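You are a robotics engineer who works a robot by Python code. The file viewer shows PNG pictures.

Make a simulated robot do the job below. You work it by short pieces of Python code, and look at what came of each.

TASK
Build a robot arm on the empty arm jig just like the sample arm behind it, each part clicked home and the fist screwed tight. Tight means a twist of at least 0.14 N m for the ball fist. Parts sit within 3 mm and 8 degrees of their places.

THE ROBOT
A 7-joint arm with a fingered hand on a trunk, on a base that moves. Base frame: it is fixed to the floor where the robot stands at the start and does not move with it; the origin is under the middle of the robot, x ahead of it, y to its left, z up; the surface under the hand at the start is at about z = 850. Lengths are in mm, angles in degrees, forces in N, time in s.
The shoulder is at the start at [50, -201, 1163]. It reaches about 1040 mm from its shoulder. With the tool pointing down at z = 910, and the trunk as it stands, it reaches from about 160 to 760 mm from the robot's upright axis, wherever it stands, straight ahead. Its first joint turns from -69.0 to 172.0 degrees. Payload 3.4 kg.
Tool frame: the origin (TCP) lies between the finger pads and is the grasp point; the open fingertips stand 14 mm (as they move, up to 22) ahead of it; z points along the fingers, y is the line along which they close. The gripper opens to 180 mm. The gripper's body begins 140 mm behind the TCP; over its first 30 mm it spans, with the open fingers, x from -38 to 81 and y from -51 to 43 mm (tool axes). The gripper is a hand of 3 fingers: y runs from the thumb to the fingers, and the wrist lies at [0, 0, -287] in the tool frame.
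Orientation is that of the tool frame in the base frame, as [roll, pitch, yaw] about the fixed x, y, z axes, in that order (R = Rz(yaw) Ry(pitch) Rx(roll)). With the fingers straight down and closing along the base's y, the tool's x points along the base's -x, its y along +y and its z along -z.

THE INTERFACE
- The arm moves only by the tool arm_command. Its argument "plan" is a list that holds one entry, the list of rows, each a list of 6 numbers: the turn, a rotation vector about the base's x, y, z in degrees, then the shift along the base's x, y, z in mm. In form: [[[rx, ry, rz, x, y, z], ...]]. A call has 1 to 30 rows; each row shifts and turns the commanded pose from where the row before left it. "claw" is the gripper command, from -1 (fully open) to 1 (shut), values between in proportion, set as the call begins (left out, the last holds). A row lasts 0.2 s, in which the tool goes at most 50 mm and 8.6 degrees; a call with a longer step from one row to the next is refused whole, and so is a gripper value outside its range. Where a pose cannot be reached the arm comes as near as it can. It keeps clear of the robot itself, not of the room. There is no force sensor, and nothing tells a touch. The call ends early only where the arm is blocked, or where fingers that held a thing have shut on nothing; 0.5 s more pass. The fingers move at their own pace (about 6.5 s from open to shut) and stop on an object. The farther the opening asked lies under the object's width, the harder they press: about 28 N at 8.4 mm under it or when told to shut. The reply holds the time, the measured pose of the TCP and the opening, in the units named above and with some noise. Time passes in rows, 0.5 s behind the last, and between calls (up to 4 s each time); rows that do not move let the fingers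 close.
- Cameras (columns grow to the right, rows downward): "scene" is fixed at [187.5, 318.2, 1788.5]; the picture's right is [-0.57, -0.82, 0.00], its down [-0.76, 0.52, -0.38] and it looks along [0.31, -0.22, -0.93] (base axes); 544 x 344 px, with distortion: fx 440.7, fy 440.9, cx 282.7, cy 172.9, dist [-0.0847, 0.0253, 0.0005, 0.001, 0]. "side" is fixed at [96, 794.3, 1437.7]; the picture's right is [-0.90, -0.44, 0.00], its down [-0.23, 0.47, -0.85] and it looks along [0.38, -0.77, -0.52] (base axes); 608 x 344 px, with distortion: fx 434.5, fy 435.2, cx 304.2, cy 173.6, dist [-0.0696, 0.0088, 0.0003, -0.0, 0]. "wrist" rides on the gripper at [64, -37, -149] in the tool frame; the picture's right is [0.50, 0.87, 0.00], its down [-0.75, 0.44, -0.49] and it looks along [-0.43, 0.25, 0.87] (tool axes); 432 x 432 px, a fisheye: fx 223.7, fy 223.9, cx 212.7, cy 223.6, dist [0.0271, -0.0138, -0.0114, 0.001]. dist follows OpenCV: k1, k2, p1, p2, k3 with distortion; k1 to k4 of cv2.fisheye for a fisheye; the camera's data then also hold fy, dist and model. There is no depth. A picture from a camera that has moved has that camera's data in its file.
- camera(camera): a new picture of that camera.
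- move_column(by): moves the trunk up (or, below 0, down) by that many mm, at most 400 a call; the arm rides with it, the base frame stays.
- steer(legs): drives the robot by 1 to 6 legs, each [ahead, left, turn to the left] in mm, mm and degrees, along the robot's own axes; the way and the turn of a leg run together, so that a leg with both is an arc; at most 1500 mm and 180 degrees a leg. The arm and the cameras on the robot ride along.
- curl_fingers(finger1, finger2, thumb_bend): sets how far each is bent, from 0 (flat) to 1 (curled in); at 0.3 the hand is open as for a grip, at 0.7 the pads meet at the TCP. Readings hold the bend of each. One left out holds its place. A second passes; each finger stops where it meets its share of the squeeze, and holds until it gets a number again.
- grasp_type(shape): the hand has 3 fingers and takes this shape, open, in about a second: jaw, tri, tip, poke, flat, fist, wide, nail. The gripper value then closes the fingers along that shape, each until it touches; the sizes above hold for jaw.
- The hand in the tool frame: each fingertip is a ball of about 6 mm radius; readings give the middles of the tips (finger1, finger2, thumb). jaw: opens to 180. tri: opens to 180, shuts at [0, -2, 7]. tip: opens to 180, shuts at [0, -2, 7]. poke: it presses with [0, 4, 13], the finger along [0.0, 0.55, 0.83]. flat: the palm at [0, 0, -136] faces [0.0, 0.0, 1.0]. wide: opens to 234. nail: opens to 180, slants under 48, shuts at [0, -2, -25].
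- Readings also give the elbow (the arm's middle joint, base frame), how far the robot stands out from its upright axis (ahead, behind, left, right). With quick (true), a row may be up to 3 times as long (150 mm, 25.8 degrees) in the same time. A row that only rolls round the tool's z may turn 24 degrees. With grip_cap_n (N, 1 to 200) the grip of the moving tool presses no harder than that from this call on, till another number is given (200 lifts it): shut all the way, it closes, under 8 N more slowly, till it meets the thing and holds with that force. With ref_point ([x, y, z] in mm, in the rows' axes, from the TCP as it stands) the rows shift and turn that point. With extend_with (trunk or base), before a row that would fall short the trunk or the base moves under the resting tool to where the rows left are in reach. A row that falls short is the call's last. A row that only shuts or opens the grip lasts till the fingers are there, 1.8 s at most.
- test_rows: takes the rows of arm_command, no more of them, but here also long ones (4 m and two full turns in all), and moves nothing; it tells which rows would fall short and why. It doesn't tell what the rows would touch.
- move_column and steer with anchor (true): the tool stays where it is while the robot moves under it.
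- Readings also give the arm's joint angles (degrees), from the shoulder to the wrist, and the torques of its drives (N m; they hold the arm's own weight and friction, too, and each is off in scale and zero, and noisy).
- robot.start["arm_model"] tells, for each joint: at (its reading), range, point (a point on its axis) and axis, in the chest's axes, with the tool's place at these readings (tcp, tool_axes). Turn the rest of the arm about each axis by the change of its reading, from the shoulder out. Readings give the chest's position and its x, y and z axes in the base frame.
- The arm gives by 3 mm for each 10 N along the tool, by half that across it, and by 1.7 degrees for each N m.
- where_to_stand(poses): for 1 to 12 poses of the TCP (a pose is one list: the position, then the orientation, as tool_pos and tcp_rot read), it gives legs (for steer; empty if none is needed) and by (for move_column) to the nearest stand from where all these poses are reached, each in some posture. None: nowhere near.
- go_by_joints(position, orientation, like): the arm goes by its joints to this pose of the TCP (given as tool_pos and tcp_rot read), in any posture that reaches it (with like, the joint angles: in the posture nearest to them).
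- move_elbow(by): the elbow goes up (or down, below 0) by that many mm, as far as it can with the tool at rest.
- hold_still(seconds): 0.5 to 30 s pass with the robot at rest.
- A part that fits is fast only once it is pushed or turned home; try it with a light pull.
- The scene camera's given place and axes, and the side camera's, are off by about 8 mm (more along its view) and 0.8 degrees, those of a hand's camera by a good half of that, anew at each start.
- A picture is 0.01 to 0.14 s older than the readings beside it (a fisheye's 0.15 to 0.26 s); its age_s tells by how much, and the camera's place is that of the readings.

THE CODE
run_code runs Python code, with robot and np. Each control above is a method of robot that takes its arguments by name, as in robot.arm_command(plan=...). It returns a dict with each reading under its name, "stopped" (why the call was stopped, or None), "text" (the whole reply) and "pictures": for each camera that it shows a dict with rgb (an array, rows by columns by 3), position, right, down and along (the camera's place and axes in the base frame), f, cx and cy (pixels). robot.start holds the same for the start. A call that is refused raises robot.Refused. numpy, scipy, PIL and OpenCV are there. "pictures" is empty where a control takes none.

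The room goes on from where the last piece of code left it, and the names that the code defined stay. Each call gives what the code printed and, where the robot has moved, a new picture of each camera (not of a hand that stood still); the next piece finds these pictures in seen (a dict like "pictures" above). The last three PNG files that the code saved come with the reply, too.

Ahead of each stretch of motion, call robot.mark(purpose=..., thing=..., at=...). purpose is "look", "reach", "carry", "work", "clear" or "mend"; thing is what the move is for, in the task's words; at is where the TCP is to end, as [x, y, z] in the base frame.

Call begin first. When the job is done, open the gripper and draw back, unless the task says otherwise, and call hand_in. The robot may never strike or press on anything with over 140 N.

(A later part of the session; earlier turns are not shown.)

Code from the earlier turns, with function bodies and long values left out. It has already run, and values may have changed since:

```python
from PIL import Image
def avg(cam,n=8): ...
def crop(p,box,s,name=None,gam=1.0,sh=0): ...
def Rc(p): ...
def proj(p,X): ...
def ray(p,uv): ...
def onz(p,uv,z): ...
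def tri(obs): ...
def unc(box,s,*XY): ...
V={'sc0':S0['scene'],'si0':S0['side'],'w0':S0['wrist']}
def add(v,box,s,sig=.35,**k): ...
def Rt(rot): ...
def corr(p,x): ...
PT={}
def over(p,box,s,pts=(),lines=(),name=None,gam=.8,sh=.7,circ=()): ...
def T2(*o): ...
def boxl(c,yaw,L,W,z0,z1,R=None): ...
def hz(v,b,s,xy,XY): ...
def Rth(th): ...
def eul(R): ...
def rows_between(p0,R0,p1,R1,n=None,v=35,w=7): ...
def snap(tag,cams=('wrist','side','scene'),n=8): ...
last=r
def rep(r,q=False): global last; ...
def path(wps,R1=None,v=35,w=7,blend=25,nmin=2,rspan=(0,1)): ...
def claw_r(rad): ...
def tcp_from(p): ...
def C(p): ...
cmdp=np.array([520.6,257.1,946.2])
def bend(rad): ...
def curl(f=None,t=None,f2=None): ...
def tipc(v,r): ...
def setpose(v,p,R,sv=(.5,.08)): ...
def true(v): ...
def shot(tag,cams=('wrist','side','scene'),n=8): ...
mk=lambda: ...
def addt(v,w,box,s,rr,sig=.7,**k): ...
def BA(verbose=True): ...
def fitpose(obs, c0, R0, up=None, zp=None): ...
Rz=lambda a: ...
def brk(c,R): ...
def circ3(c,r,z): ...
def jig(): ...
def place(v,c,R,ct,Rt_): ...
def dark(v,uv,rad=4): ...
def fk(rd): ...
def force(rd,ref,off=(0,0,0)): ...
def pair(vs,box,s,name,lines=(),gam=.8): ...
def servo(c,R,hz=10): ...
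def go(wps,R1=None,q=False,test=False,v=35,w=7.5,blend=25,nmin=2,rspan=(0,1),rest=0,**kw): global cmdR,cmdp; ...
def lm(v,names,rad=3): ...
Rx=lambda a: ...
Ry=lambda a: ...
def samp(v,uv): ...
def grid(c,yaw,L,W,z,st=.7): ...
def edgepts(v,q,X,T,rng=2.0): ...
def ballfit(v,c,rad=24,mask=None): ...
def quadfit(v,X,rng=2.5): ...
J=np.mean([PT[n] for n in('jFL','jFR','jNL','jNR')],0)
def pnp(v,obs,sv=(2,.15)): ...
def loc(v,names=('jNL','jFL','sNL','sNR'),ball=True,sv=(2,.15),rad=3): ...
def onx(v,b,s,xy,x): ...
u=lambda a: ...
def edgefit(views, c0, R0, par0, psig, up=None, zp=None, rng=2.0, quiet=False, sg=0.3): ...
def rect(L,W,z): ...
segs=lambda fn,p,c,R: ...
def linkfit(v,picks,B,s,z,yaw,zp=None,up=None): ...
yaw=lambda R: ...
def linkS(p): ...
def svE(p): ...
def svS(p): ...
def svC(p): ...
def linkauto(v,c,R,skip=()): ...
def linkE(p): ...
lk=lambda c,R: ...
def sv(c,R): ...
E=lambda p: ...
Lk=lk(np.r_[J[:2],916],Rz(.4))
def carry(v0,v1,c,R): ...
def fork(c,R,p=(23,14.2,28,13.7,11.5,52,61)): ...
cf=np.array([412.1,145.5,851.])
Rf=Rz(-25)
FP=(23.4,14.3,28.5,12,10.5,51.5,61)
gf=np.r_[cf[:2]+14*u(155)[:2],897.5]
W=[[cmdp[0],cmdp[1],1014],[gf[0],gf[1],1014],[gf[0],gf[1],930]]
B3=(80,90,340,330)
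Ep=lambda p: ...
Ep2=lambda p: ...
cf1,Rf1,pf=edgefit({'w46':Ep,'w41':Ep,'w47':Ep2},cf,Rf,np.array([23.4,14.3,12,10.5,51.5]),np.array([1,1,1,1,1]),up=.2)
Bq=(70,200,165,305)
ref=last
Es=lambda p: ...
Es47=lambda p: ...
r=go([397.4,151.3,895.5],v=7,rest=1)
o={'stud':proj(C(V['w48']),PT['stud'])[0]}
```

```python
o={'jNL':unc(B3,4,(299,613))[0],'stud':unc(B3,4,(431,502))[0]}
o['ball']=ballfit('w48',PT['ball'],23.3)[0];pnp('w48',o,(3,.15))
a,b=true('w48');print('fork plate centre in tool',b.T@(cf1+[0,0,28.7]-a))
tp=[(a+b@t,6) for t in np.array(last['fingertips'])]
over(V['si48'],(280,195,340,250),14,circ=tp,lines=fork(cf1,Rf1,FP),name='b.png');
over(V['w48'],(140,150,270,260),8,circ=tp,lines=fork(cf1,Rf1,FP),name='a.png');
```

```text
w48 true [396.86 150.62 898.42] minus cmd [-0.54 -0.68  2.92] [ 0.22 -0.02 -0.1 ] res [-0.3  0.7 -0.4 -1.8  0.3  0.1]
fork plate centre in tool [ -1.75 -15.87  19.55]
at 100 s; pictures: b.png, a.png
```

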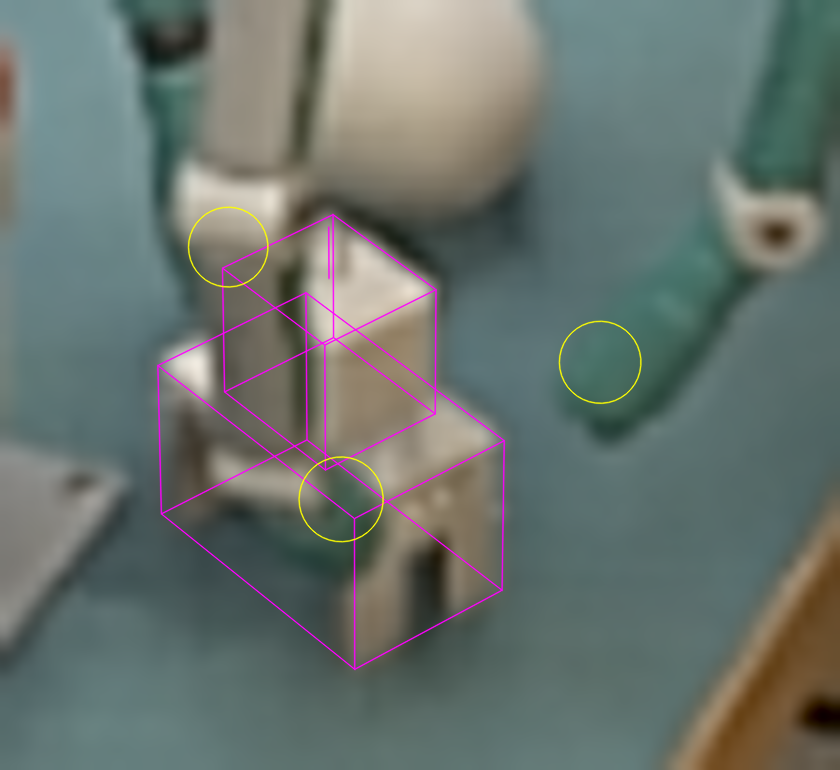

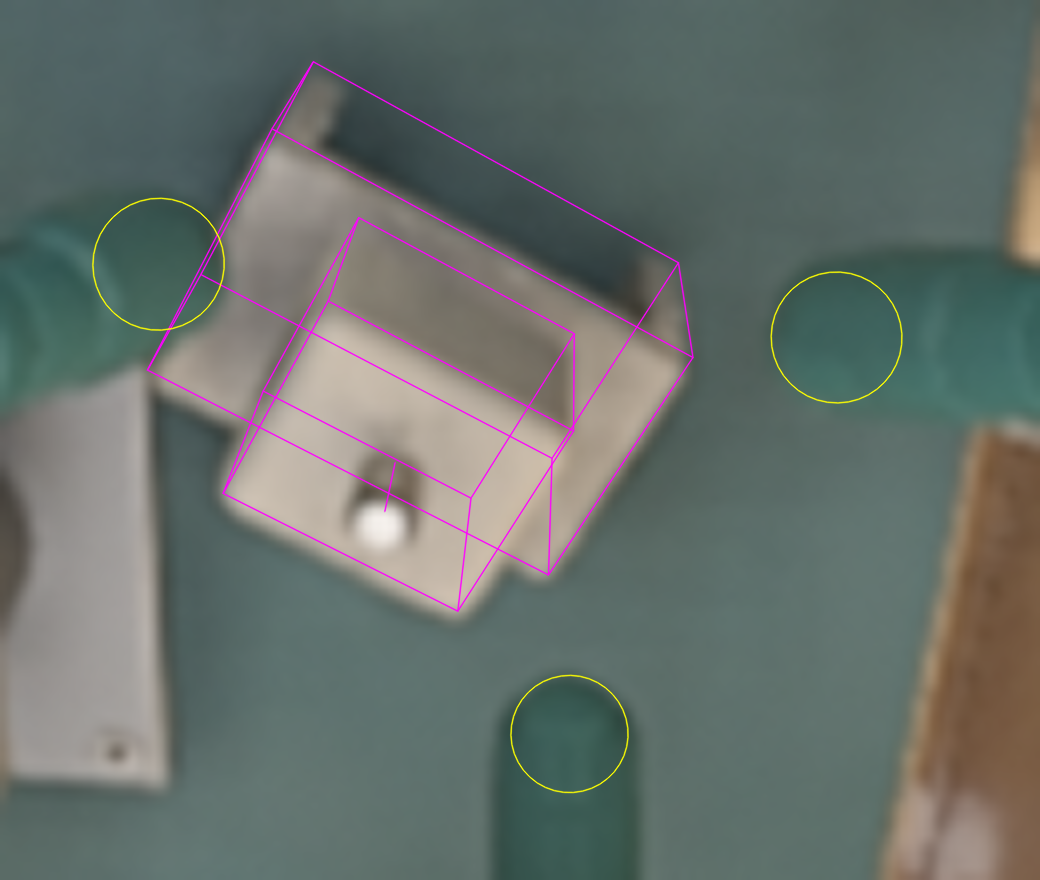

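```python
r=go(cmdp+[2.4,1.2,.3],v=3,q=True);ref=r
r=curl(7,35);shot(49,('wrist',))
over(V['w49'],(140,150,270,260),8,name='a.png');
```

```text
t 100.5 stop None cmd [399.8 152.5 895.8] pos [397.1, 151.4, 895.2] err [-2.7 -1.1 -0.6] roterr [ 0.14 -0.18 -0.  ]
t 101.8 stop None cmd [399.8 152.5 895.8] pos [398.3, 152.1, 897.4] err [-1.5 -0.4  1.6] roterr [ 0.23 -0.22 -0.  ]
   gap 29.1 bend [0.66, 0.66, 0.58] tips [[13.3, 7.3, 10.2], [-13.3, 6.4, 9.6], [0.0, -35.4, 8.4]] 
   q [102.5, 45.7, -92.2, 143.0, 94.6, -87.8, -57.8] tq [14.28, -1.28, 11.39, 1.45, -0.51, 0.07, 0.33]
at 102 s; pictures: scene, wrist, side, a.png
```

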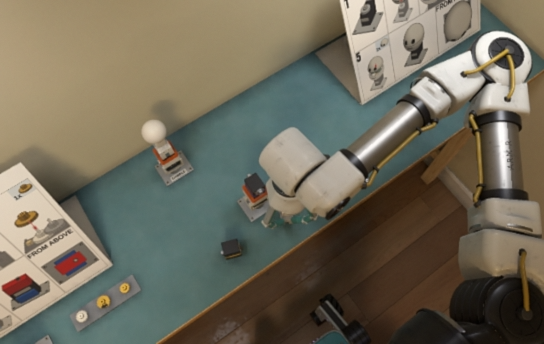

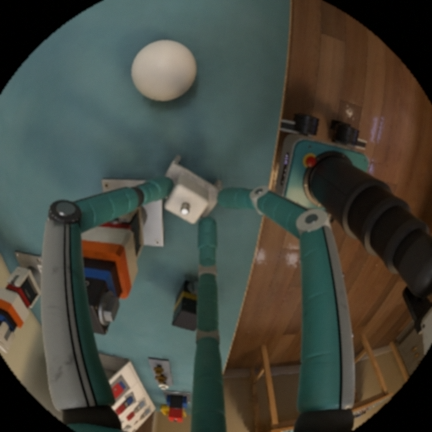

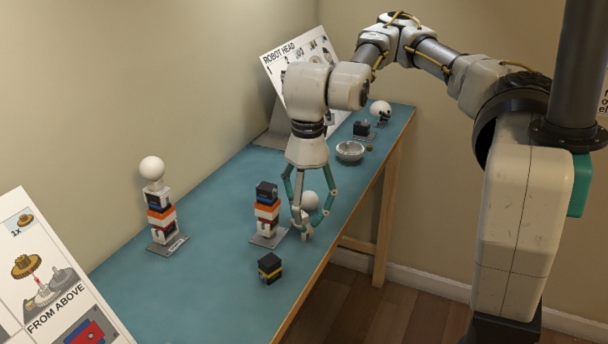

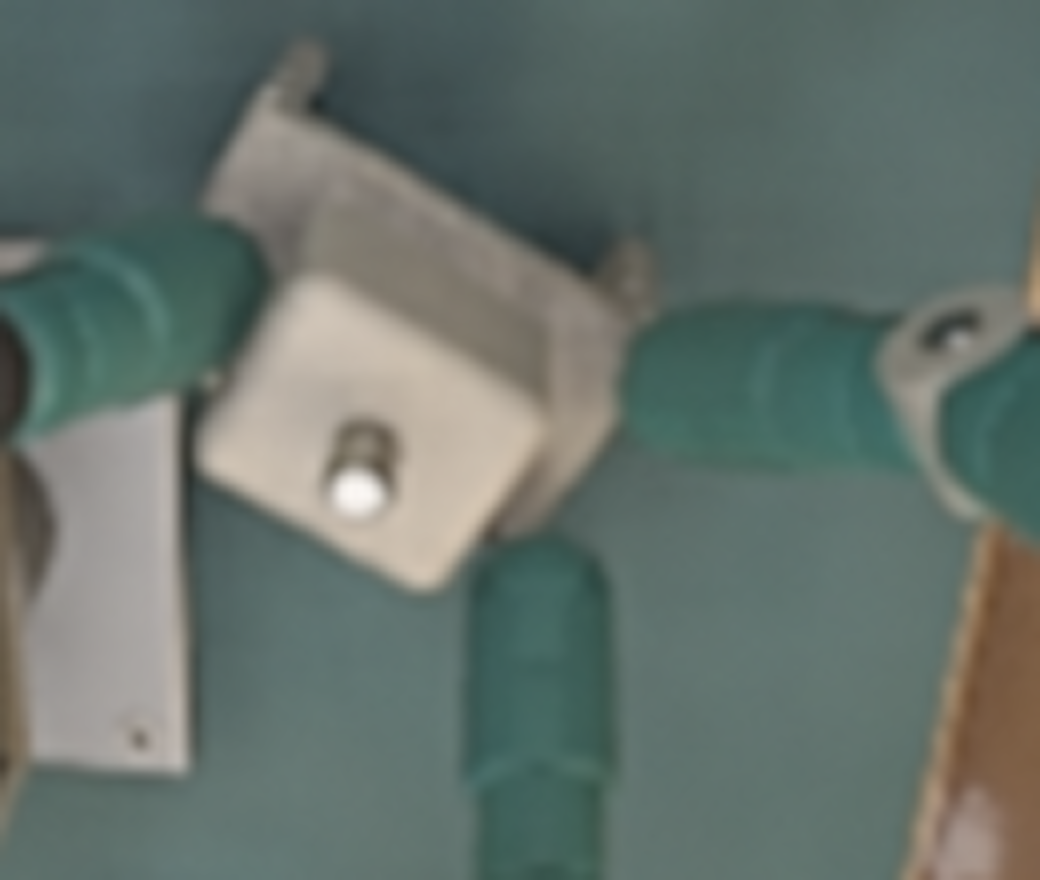

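```python
force(r,ref);shot(49)
o={'jNL':unc((140,150,270,260),8,(136,735))[0]}
o['ball']=ballfit('w49',PT['ball'],23.3)[0];pnp('w49',o,(3,.15))
pair(['si48','si49'],(280,195,340,250),12,'b.png',lines=fork(cf1,Rf1,FP))
pair(['w48','w49'],(140,150,250,260),7,'a.png',lines=fork(cf1,Rf1,FP))
pair(['si46','si49'],(280,195,340,250),12,'c.png')
```

```text
force on hand [-0.29 -0.29  4.8 ] dq7 torque 0.05 fk shift [0.81 0.53 1.68]
w49 true [399.81 153.51 897.64] minus cmd [0.01 1.01 1.84] [-0.    0.    0.09] res [ 0.2  0.  -0.1 -0. ]
at 102 s; pictures: b.png, a.png, c.png
```

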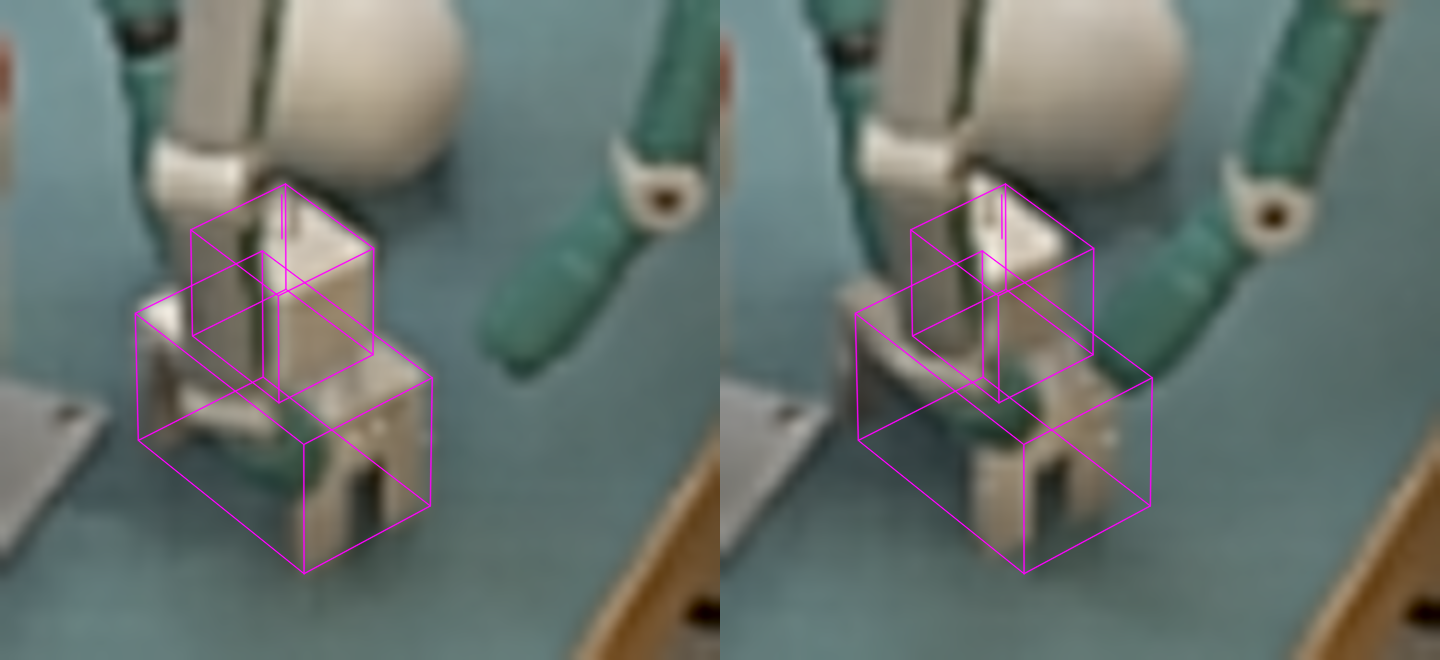

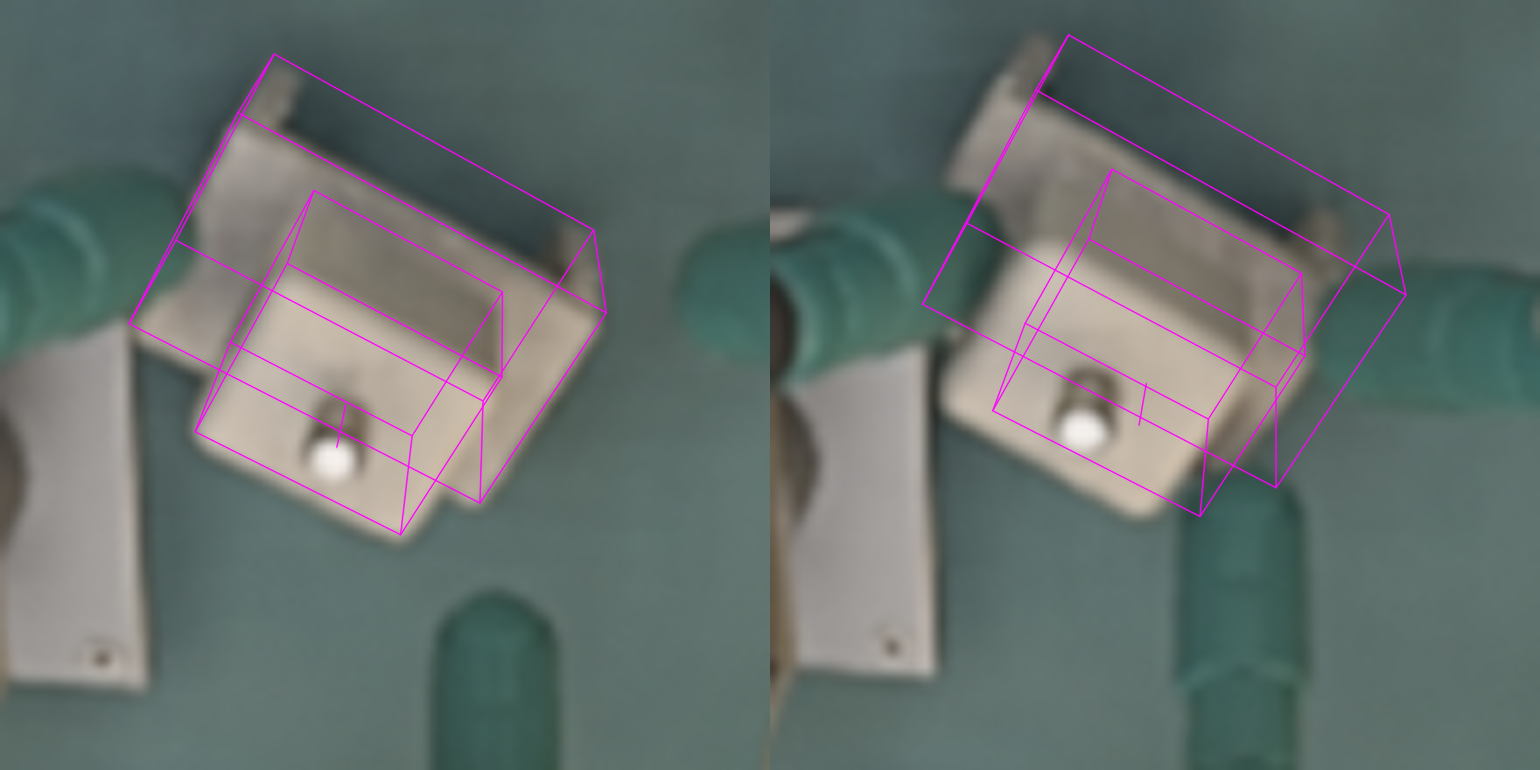

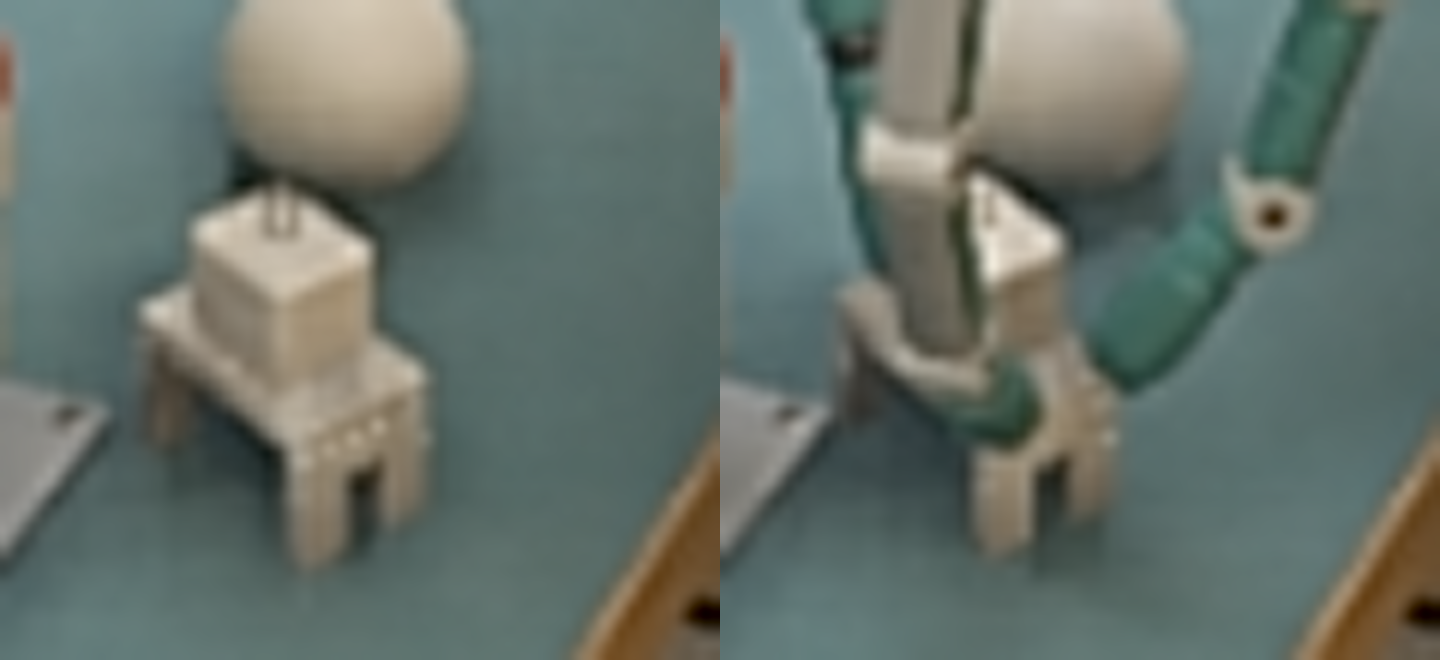

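```python
gf2=cmdp+5.5*u(-25)+[0,-.5,6.5]
robot.mark(purpose='mend',thing='white fork (forearm)',at=gf2.tolist())
r=curl(19,39)
r=go([cmdp+[0,0,5],gf2],v=4,blend=3,rest=1);shot(50)
pair(['si49','si50'],(280,195,340,250),12,'b.png')
over(V['w50'],(100,140,270,270),7,pts=mk(),name='a.png');
```

```text
t 103.1 stop None cmd [399.8 152.5 895.8] pos [396.9, 152.6, 895.2] err [-2.9  0.1 -0.6] roterr [ 0.23 -0.22 -0.  ]
   gap 37.9 bend [0.64, 0.64, 0.55] tips [[17.7, 9.4, 8.0], [-16.8, 9.7, 6.7], [-0.2, -39.9, 6.5]] 
   q [102.4, 45.7, -92.4, 143.1, 94.4, -87.8, -57.7] tq [15.64, -1.19, 12.53, 1.36, -0.78, 0.01, 0.29]
t 104.2 stop None cmd [404.78 149.68 902.3 ] pos [401.0, 149.6, 901.5] err [-3.78 -0.08 -0.8 ] roterr [ 0.14 -0.18 -0.  ]
   gap 38.3 bend [0.64, 0.64, 0.55] tips [[17.7, 9.4, 8.0], [-16.0, 10.5, 6.8], [-0.2, -39.9, 6.5]] 
   q [103.0, 46.1, -91.7, 142.4, 95.5, -88.2, -58.7] tq [15.93, -1.05, 12.99, 1.36, -0.72, -0.06, 0.26]
at 104 s; pictures: scene, wrist, side, b.png, a.png
```

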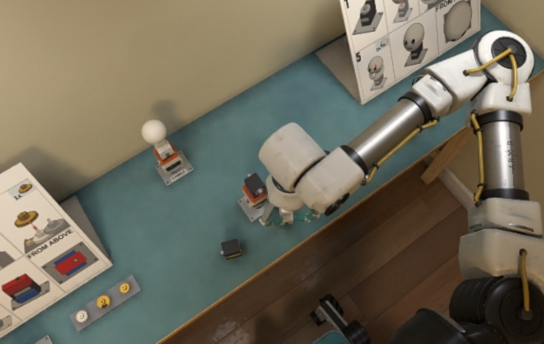

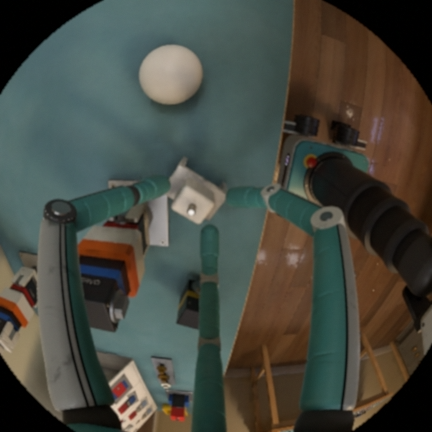

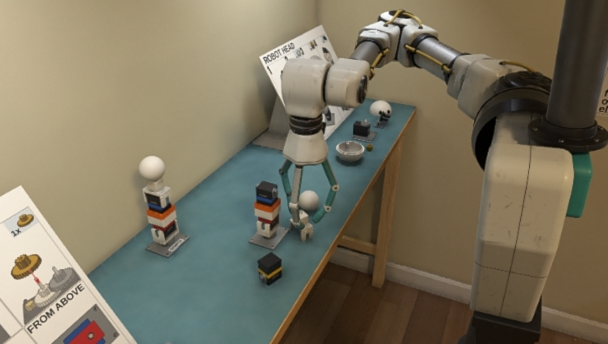

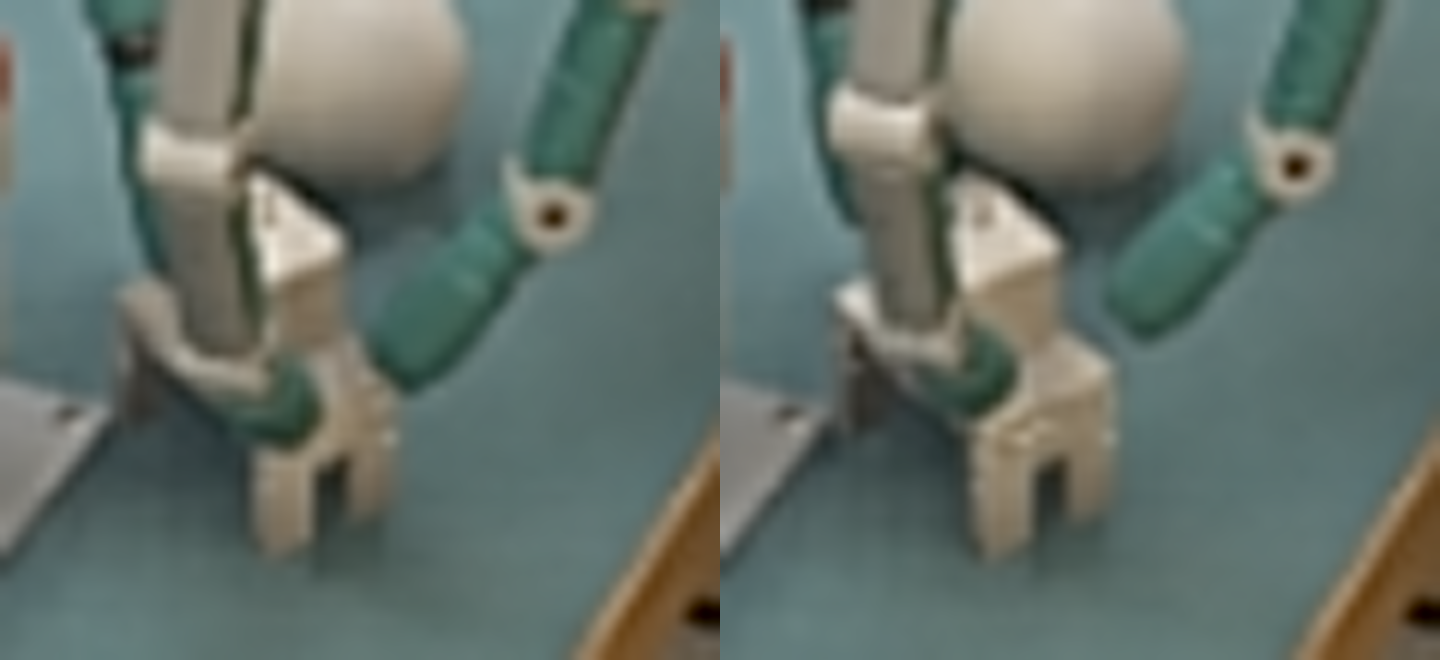

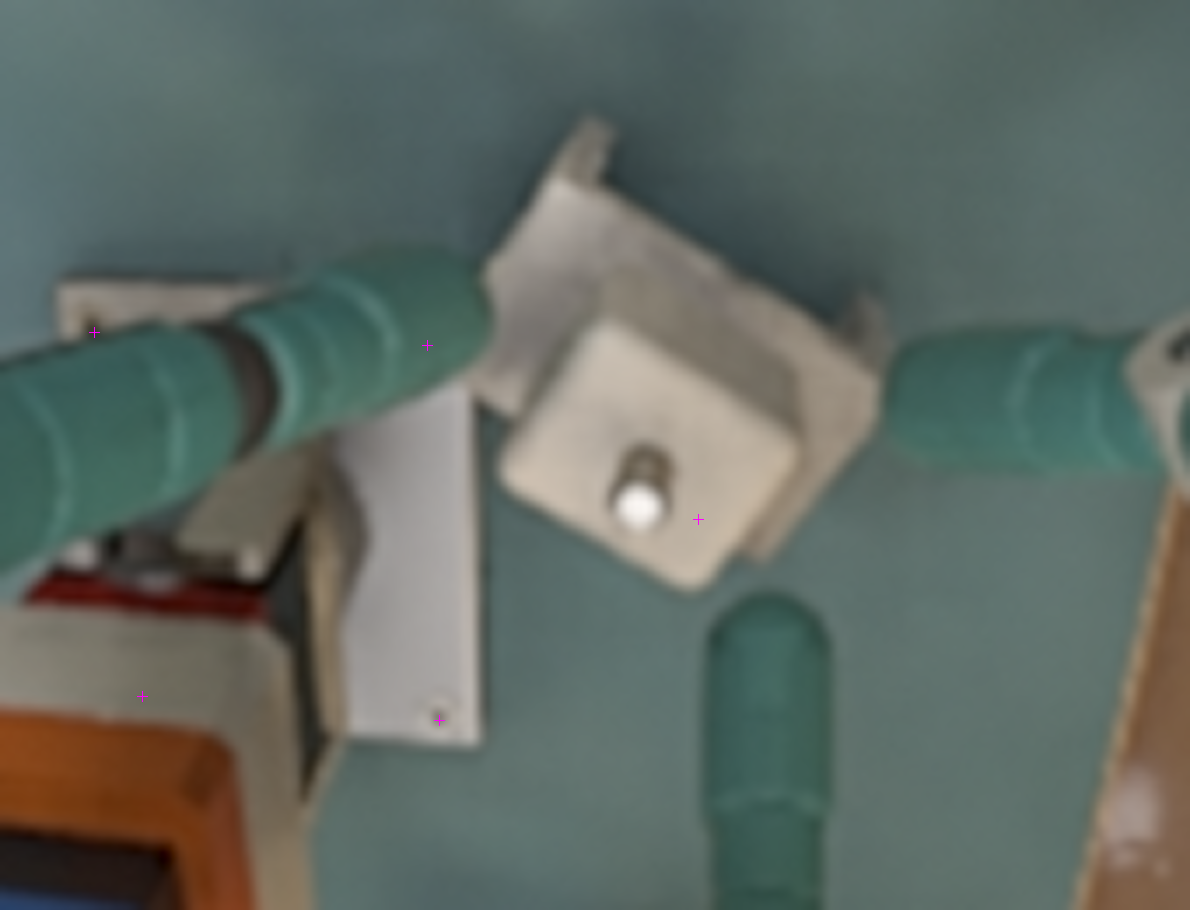

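```python
B4=(100,140,270,270)
o={'jNL':unc(B4,7,(439,712))[0],'jFR':unc(B4,7,(90,325))[0]}
o['ball']=ballfit('w50',PT['ball'],23.3)[0];pnp('w50',o,(3,.15))
Ef=lambda p:[rect(23.25,13.95,28.5)[i] for i in (1,2)]+[((23.25,-13.9,28.5),(23.25,-3,28.5))]+[rect(p[0],p[1],p[2])[i] for i in (0,2,3)]
c0=np.r_[onz(C(V['w50']),unc(B4,7,(637,506))[0],912.3).ravel()[:2],850.3];print(c0)
cf2,Rf2,pf=edgefit({'w50':Ef},c0,Rz(-28),np.array([12,10.8,51.7]),np.array([1,1,1]),up=.2,zp=(850.3,.2))
a,b=true('w50');print('fork plate centre in tool',b.T@(cf2+[0,0,28.7]-a))
over(V['w50'],B4,7,lines=fork(cf2,Rf2,FP),name='a.png');
```

```text
w50 true [404.74 150.96 902.27] minus cmd [-0.05  1.29 -0.03] [ 0.12  0.16 -0.08] res [-0.7  1.2  1.2 -1.  -0.4 -0. ]
[418.16 145.9  850.3 ]
pos [417.3  145.01 850.37] yaw -29.24 lean [0.05 0.01] par [12.54 10.48 53.87] sd [0.18 0.21 0.21 0.2  0.21 0.58] 
  edge res px [-0.16 -0.06 -0.13 -0.03  0.04 -0.02] ok [ 9  9 10 10 10 10]
fork plate centre in tool [  0.08 -13.98  23.15]
at 104 s; pictures: a.png
```

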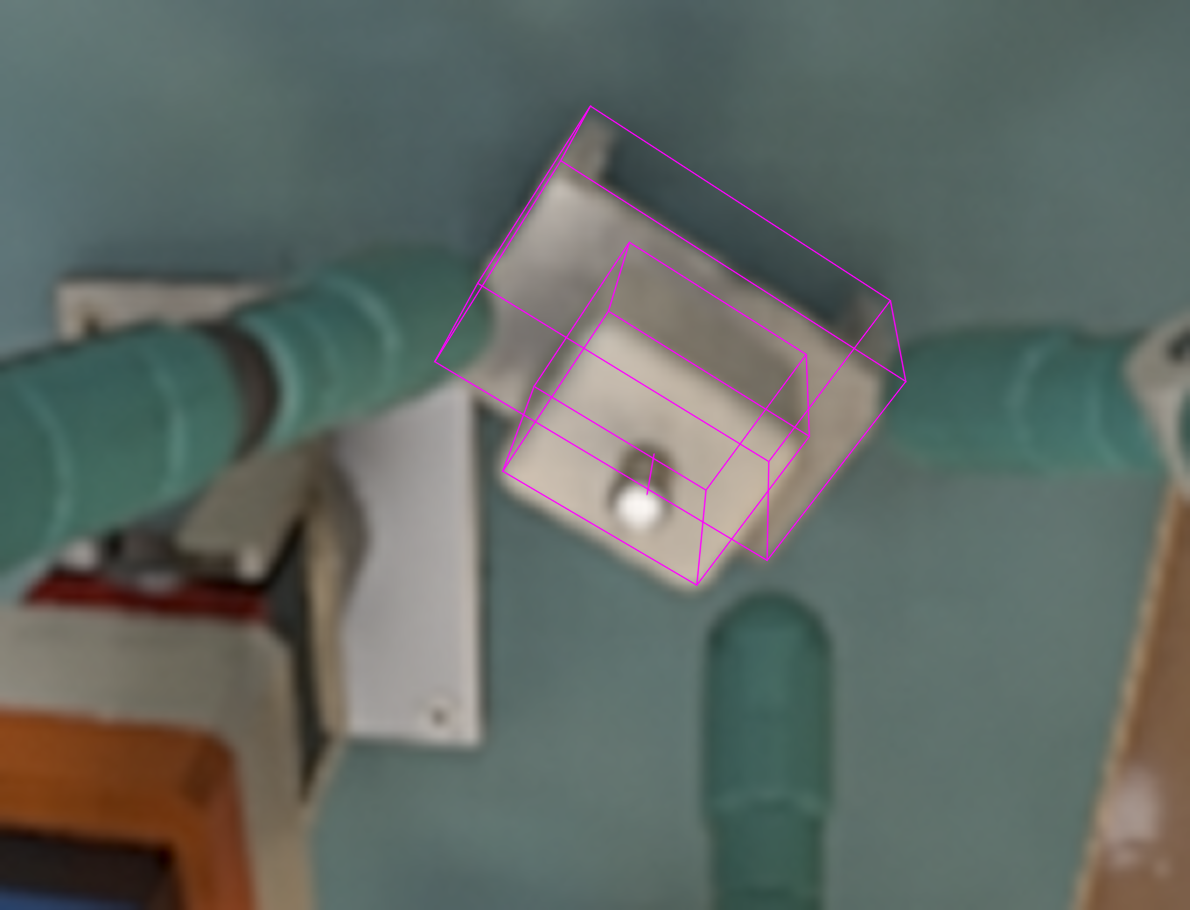

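```python
robot.mark(purpose='reach',thing='white fork (forearm)',at=cmdp.tolist())
ref=last
r=curl(7,35)
t=np.array(r['fingertips'])
if np.abs(t[:2,0]).max()<10:
    r=curl(None,19)
force(r,ref);shot(51)
pair(['si50','si51'],(280,195,340,250),12,'b.png')
pair(['w50','w51'],(140,150,250,260),7,'a.png')
```

```text
t 105.1 stop None cmd [404.78 149.68 902.3 ] pos [400.7, 149.6, 901.6] err [-4.08 -0.08 -0.7 ] roterr [ 0.14 -0.18 -0.  ]
   gap 25.6 bend [0.69, 0.69, 0.57] tips [[7.4, 4.5, 8.2], [-8.2, 5.3, 6.6], [0.5, -34.8, 7.2]] 
   q [103.0, 46.1, -91.7, 142.4, 95.6, -88.3, -58.7] tq [15.53, -2.12, 12.61, 1.11, -0.87, 0.02, 0.32]
t 106.1 stop None cmd [404.78 149.68 902.3 ] pos [400.9, 149.7, 901.9] err [-3.88  0.02 -0.4 ] roterr [ 0.19 -0.31  0.2 ]
   gap 19.2 bend [0.68, 0.68, 0.63] tips [[8.2, 8.1, 7.7], [-8.5, 8.3, 7.5], [-0.1, -25.0, 9.7]] 
   q [103.0, 46.1, -91.7, 142.5, 95.5, -88.3, -58.7] tq [15.22, -1.67, 12.25, 1.4, -0.59, 0.06, 0.32]
   force on hand [-0.08 -0.48  2.44] dq7 torque 0.06 fk shift [-0.56 -0.45 -0.03]
at 106 s; pictures: scene, wrist, side, b.png, a.png
```

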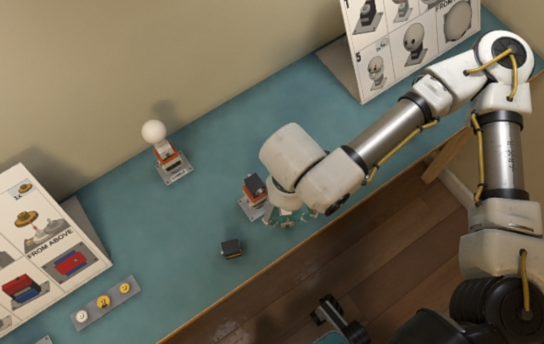

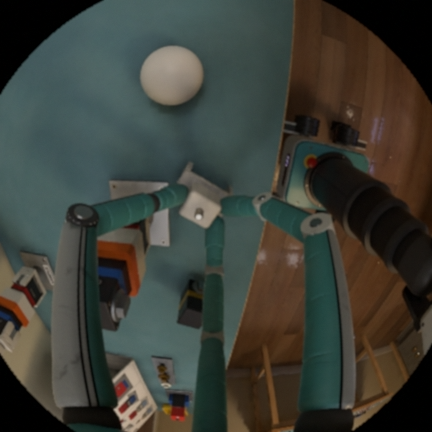

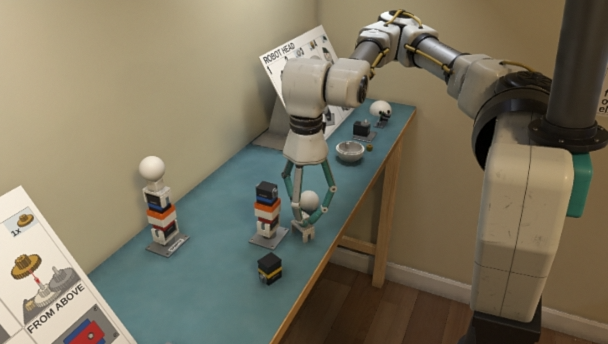

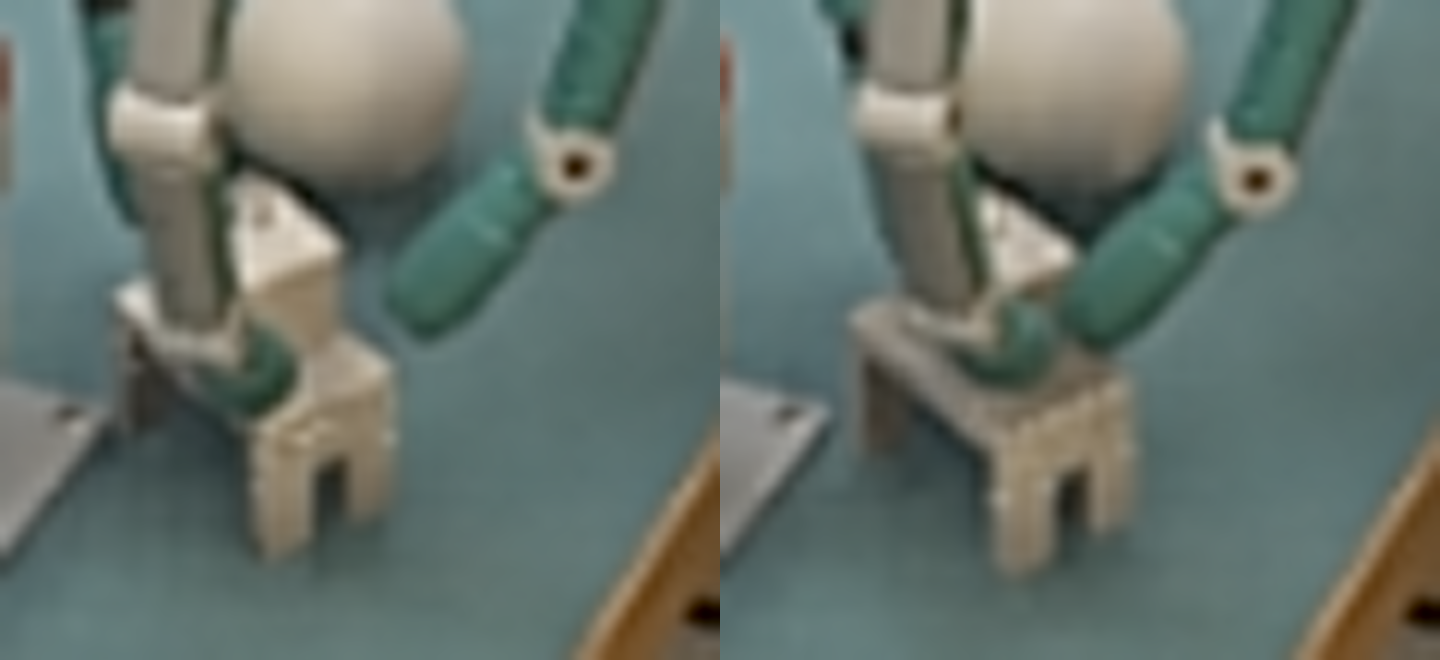

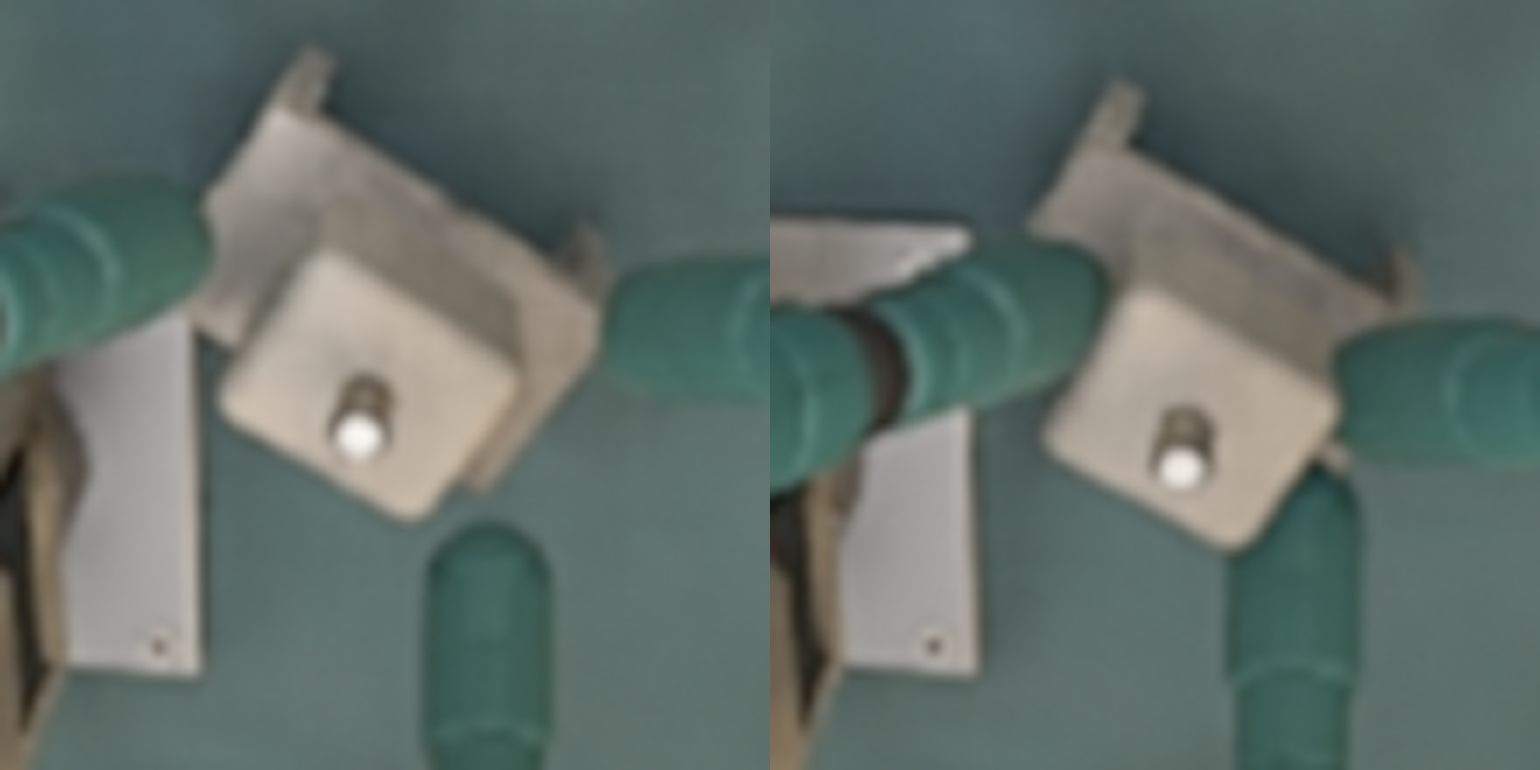

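```python
V['w51']['vc']=V['w50']['vc']
loc('w51',('jNL','jFR'),sv=(3,.15),rad=2)
Ef=lambda p:[rect(23.25,13.95,28.5)[2]]+[((23.25,-13.9,28.5),(23.25,-5,28.5))]+[rect(12.54,10.48,53.87)[i] for i in (0,1,2,3)]
c0=cf2+5.5*u(155)
cf3,Rf3,_=edgefit({'w51':Ef},c0,Rz(-25.5),np.array([1.]),np.array([1.]),up=.5,zp=(850.3,.2))
p,R=place('w51',cf3,Rf3,[474.1,182.3,984],Rz(.3));print(p,eul(R))
robot.mark(purpose='carry',thing='white fork (forearm)',at=[float(p[0]),float(p[1]),1011.])
r=go([[cmdp[0],cmdp[1],1056],[p[0],p[1],1056],p],R,v=25,blend=25,rspan=(.35,.92),rest=1);shot(52)
over(V['w52'],(100,90,300,290),5,pts=mk(),name='a.png')
over(V['si52'],(235,140,305,230),11,name='b.png');
```

```text
w51 true [405.24 150.37 902.81] minus cmd [0.46 0.69 0.51] [-0.01 -0.05 -0.03] res [ 0.  -0.3 -0.3  0.3  0.2 -0. ]
pos [412.22 147.49 850.25] yaw -26.72 lean [0.48 0.29] par [1.] sd [0.41 0.35 0.2  0.41 0.48 0.66] 
  edge res px [-0.18  0.12 -0.16  0.4   0.01  0.27] ok [ 9 10 10 10 10 10]
[ 465.85  180.56 1036.01] [-179.69    0.47  -87.98]
t 109.0 stop None cmd [ 465.85  180.56 1036.01] pos [464.7, 180.0, 1035.5] err [-1.15 -0.56 -0.51] roterr [ 0.13  0.02 -0.02]
   gap 19.1 bend [0.68, 0.68, 0.63] tips [[8.4, 6.6, 7.2], [-8.0, 6.6, 8.4], [0.8, -25.4, 8.4]] 
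   q [112.6, 37.8, -79.8, 124.4, 112.1, -98.5, -92.3] tq [17.33, -1.56, 13.17, -0.55, -0.88, 0.13, 0.34]
at 109 s; pictures: scene, wrist, side, a.png, b.png
```

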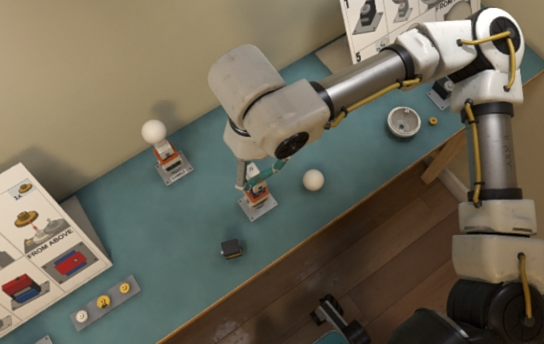

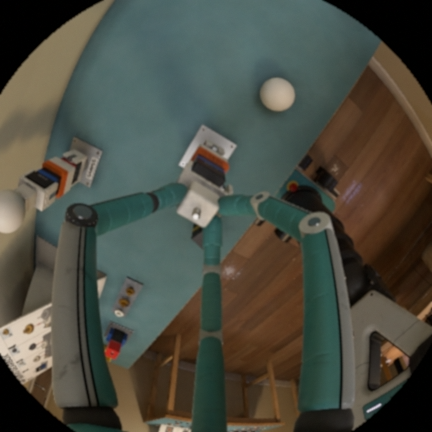

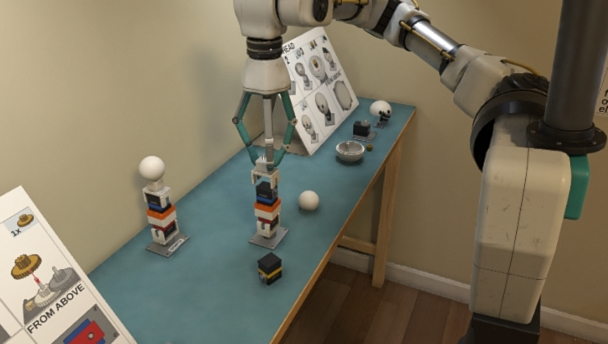

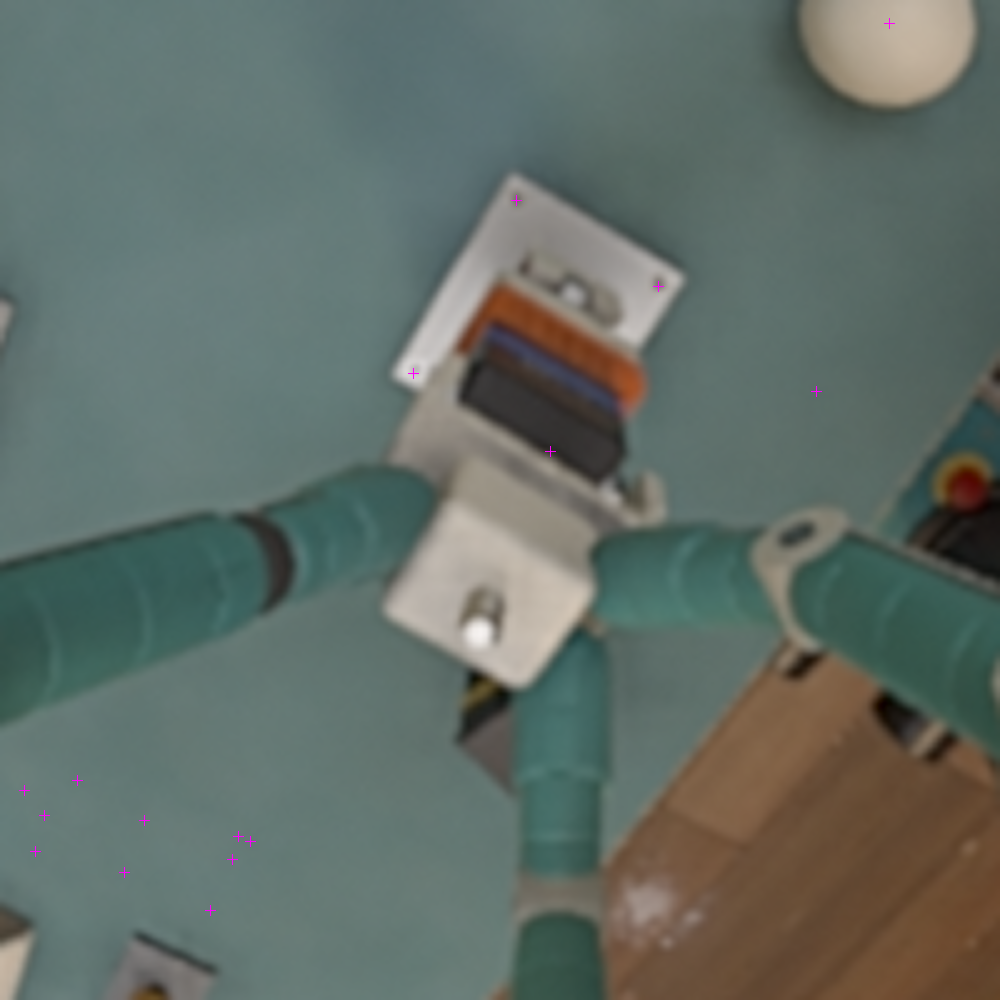

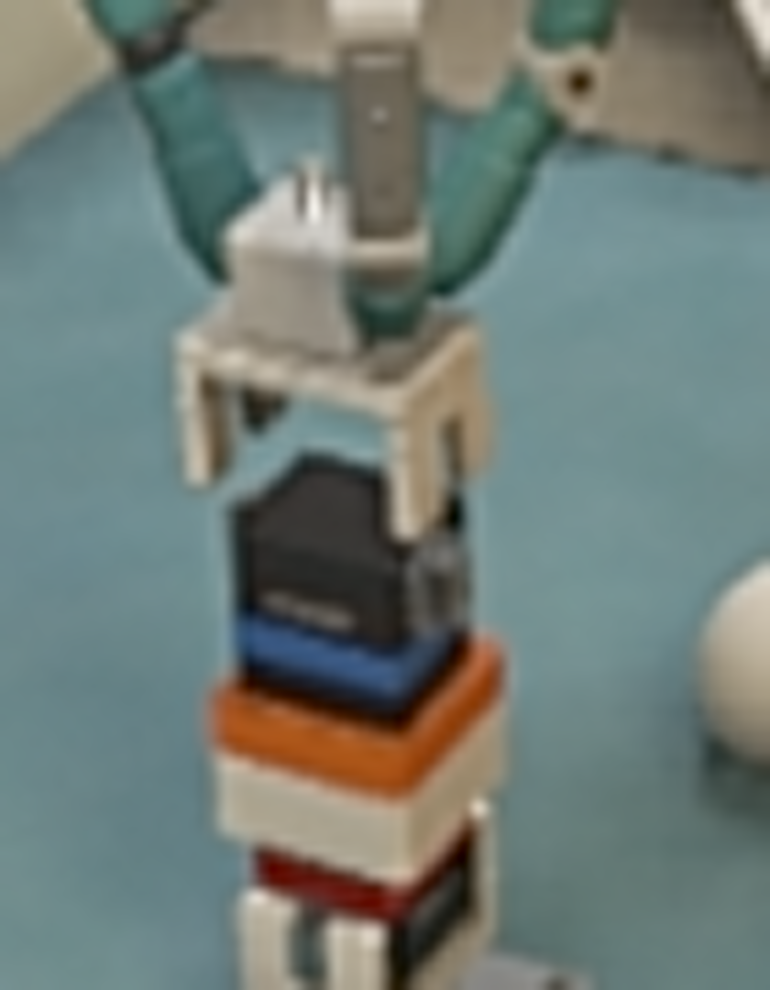

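```python
loc('w52',('jNR','jFR','sNR'),sv=(2,.15),rad=2)
c1,R1=carry('w51','w52',cf3,Rf3)
Ef2=lambda p:[((-15,-13.95,28.5),(15,-13.95,28.5))]+[((23.25,-13.9,28.5),(23.25,-5,28.5))]+[rect(12.54,10.48,53.87)[i] for i in (0,1,2,3)]
cf4,Rf4,_=edgefit({'w52':Ef2},c1,R1,np.array([1.]),np.array([1.]),up=1,zp=(c1[2],.5))
def fk2(c,R):
    L=boxl(c,0,46.5,27.9,24,28.5,R)+boxl(c,0,25,21,28.5,53.5,R)
    for s in(-1,1):
        for t in(-1,1): L+=boxl(c+R@[21.2*s,9.1*t,0],0,4,9.7,0,24,R)
    return L
Sv=servo(np.r_[474.1,182.3,933.5],Rz(.2),34)
Bq=(172,135,247,230)
Image.fromarray(np.hstack([over(V['w52'],Bq,10,lines=fk2(cf4,Rf4)+Sv[:2],gam=.7),over(V['w52'],Bq,10,gam=.7)])).save('a.png')
Bs=(245,150,290,210)
Image.fromarray(np.hstack([over(V['si52'],Bs,16,lines=fk2(cf4,Rf4)+Sv[:2],gam=.7),over(V['si52'],Bs,16,gam=.7)])).save('b.png')
Bc=(235,160,285,210)
Image.fromarray(np.hstack([over(V['sc52'],Bc,15,lines=fk2(cf4,Rf4)+Sv[:2],gam=.7),over(V['sc52'],Bc,15,gam=.7)])).save('c.png')
```

```text
w52 true [ 465.95  180.87 1038.01] minus cmd [0.1  0.31 2.01] [ 0.03  0.   -0.12] res [ 1.1  0.9 -0.8 -1.3 -0.5 -0.2 -0.3  0.5]
carried [473.7  181.92 985.49] yaw 0.21 lean [ 0.06 -0.01]
pos [473.75 179.74 985.06] yaw -0.70 lean [1.65 3.31] par [1.] sd [0.49 0.5  0.54 0.57 0.6  0.83] 
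  edge res px [-0.11  0.11 -0.1   0.32  0.02  0.21] ok [ 8 10 10 10 10 10]
at 109 s; pictures: a.png, b.png, c.png
```

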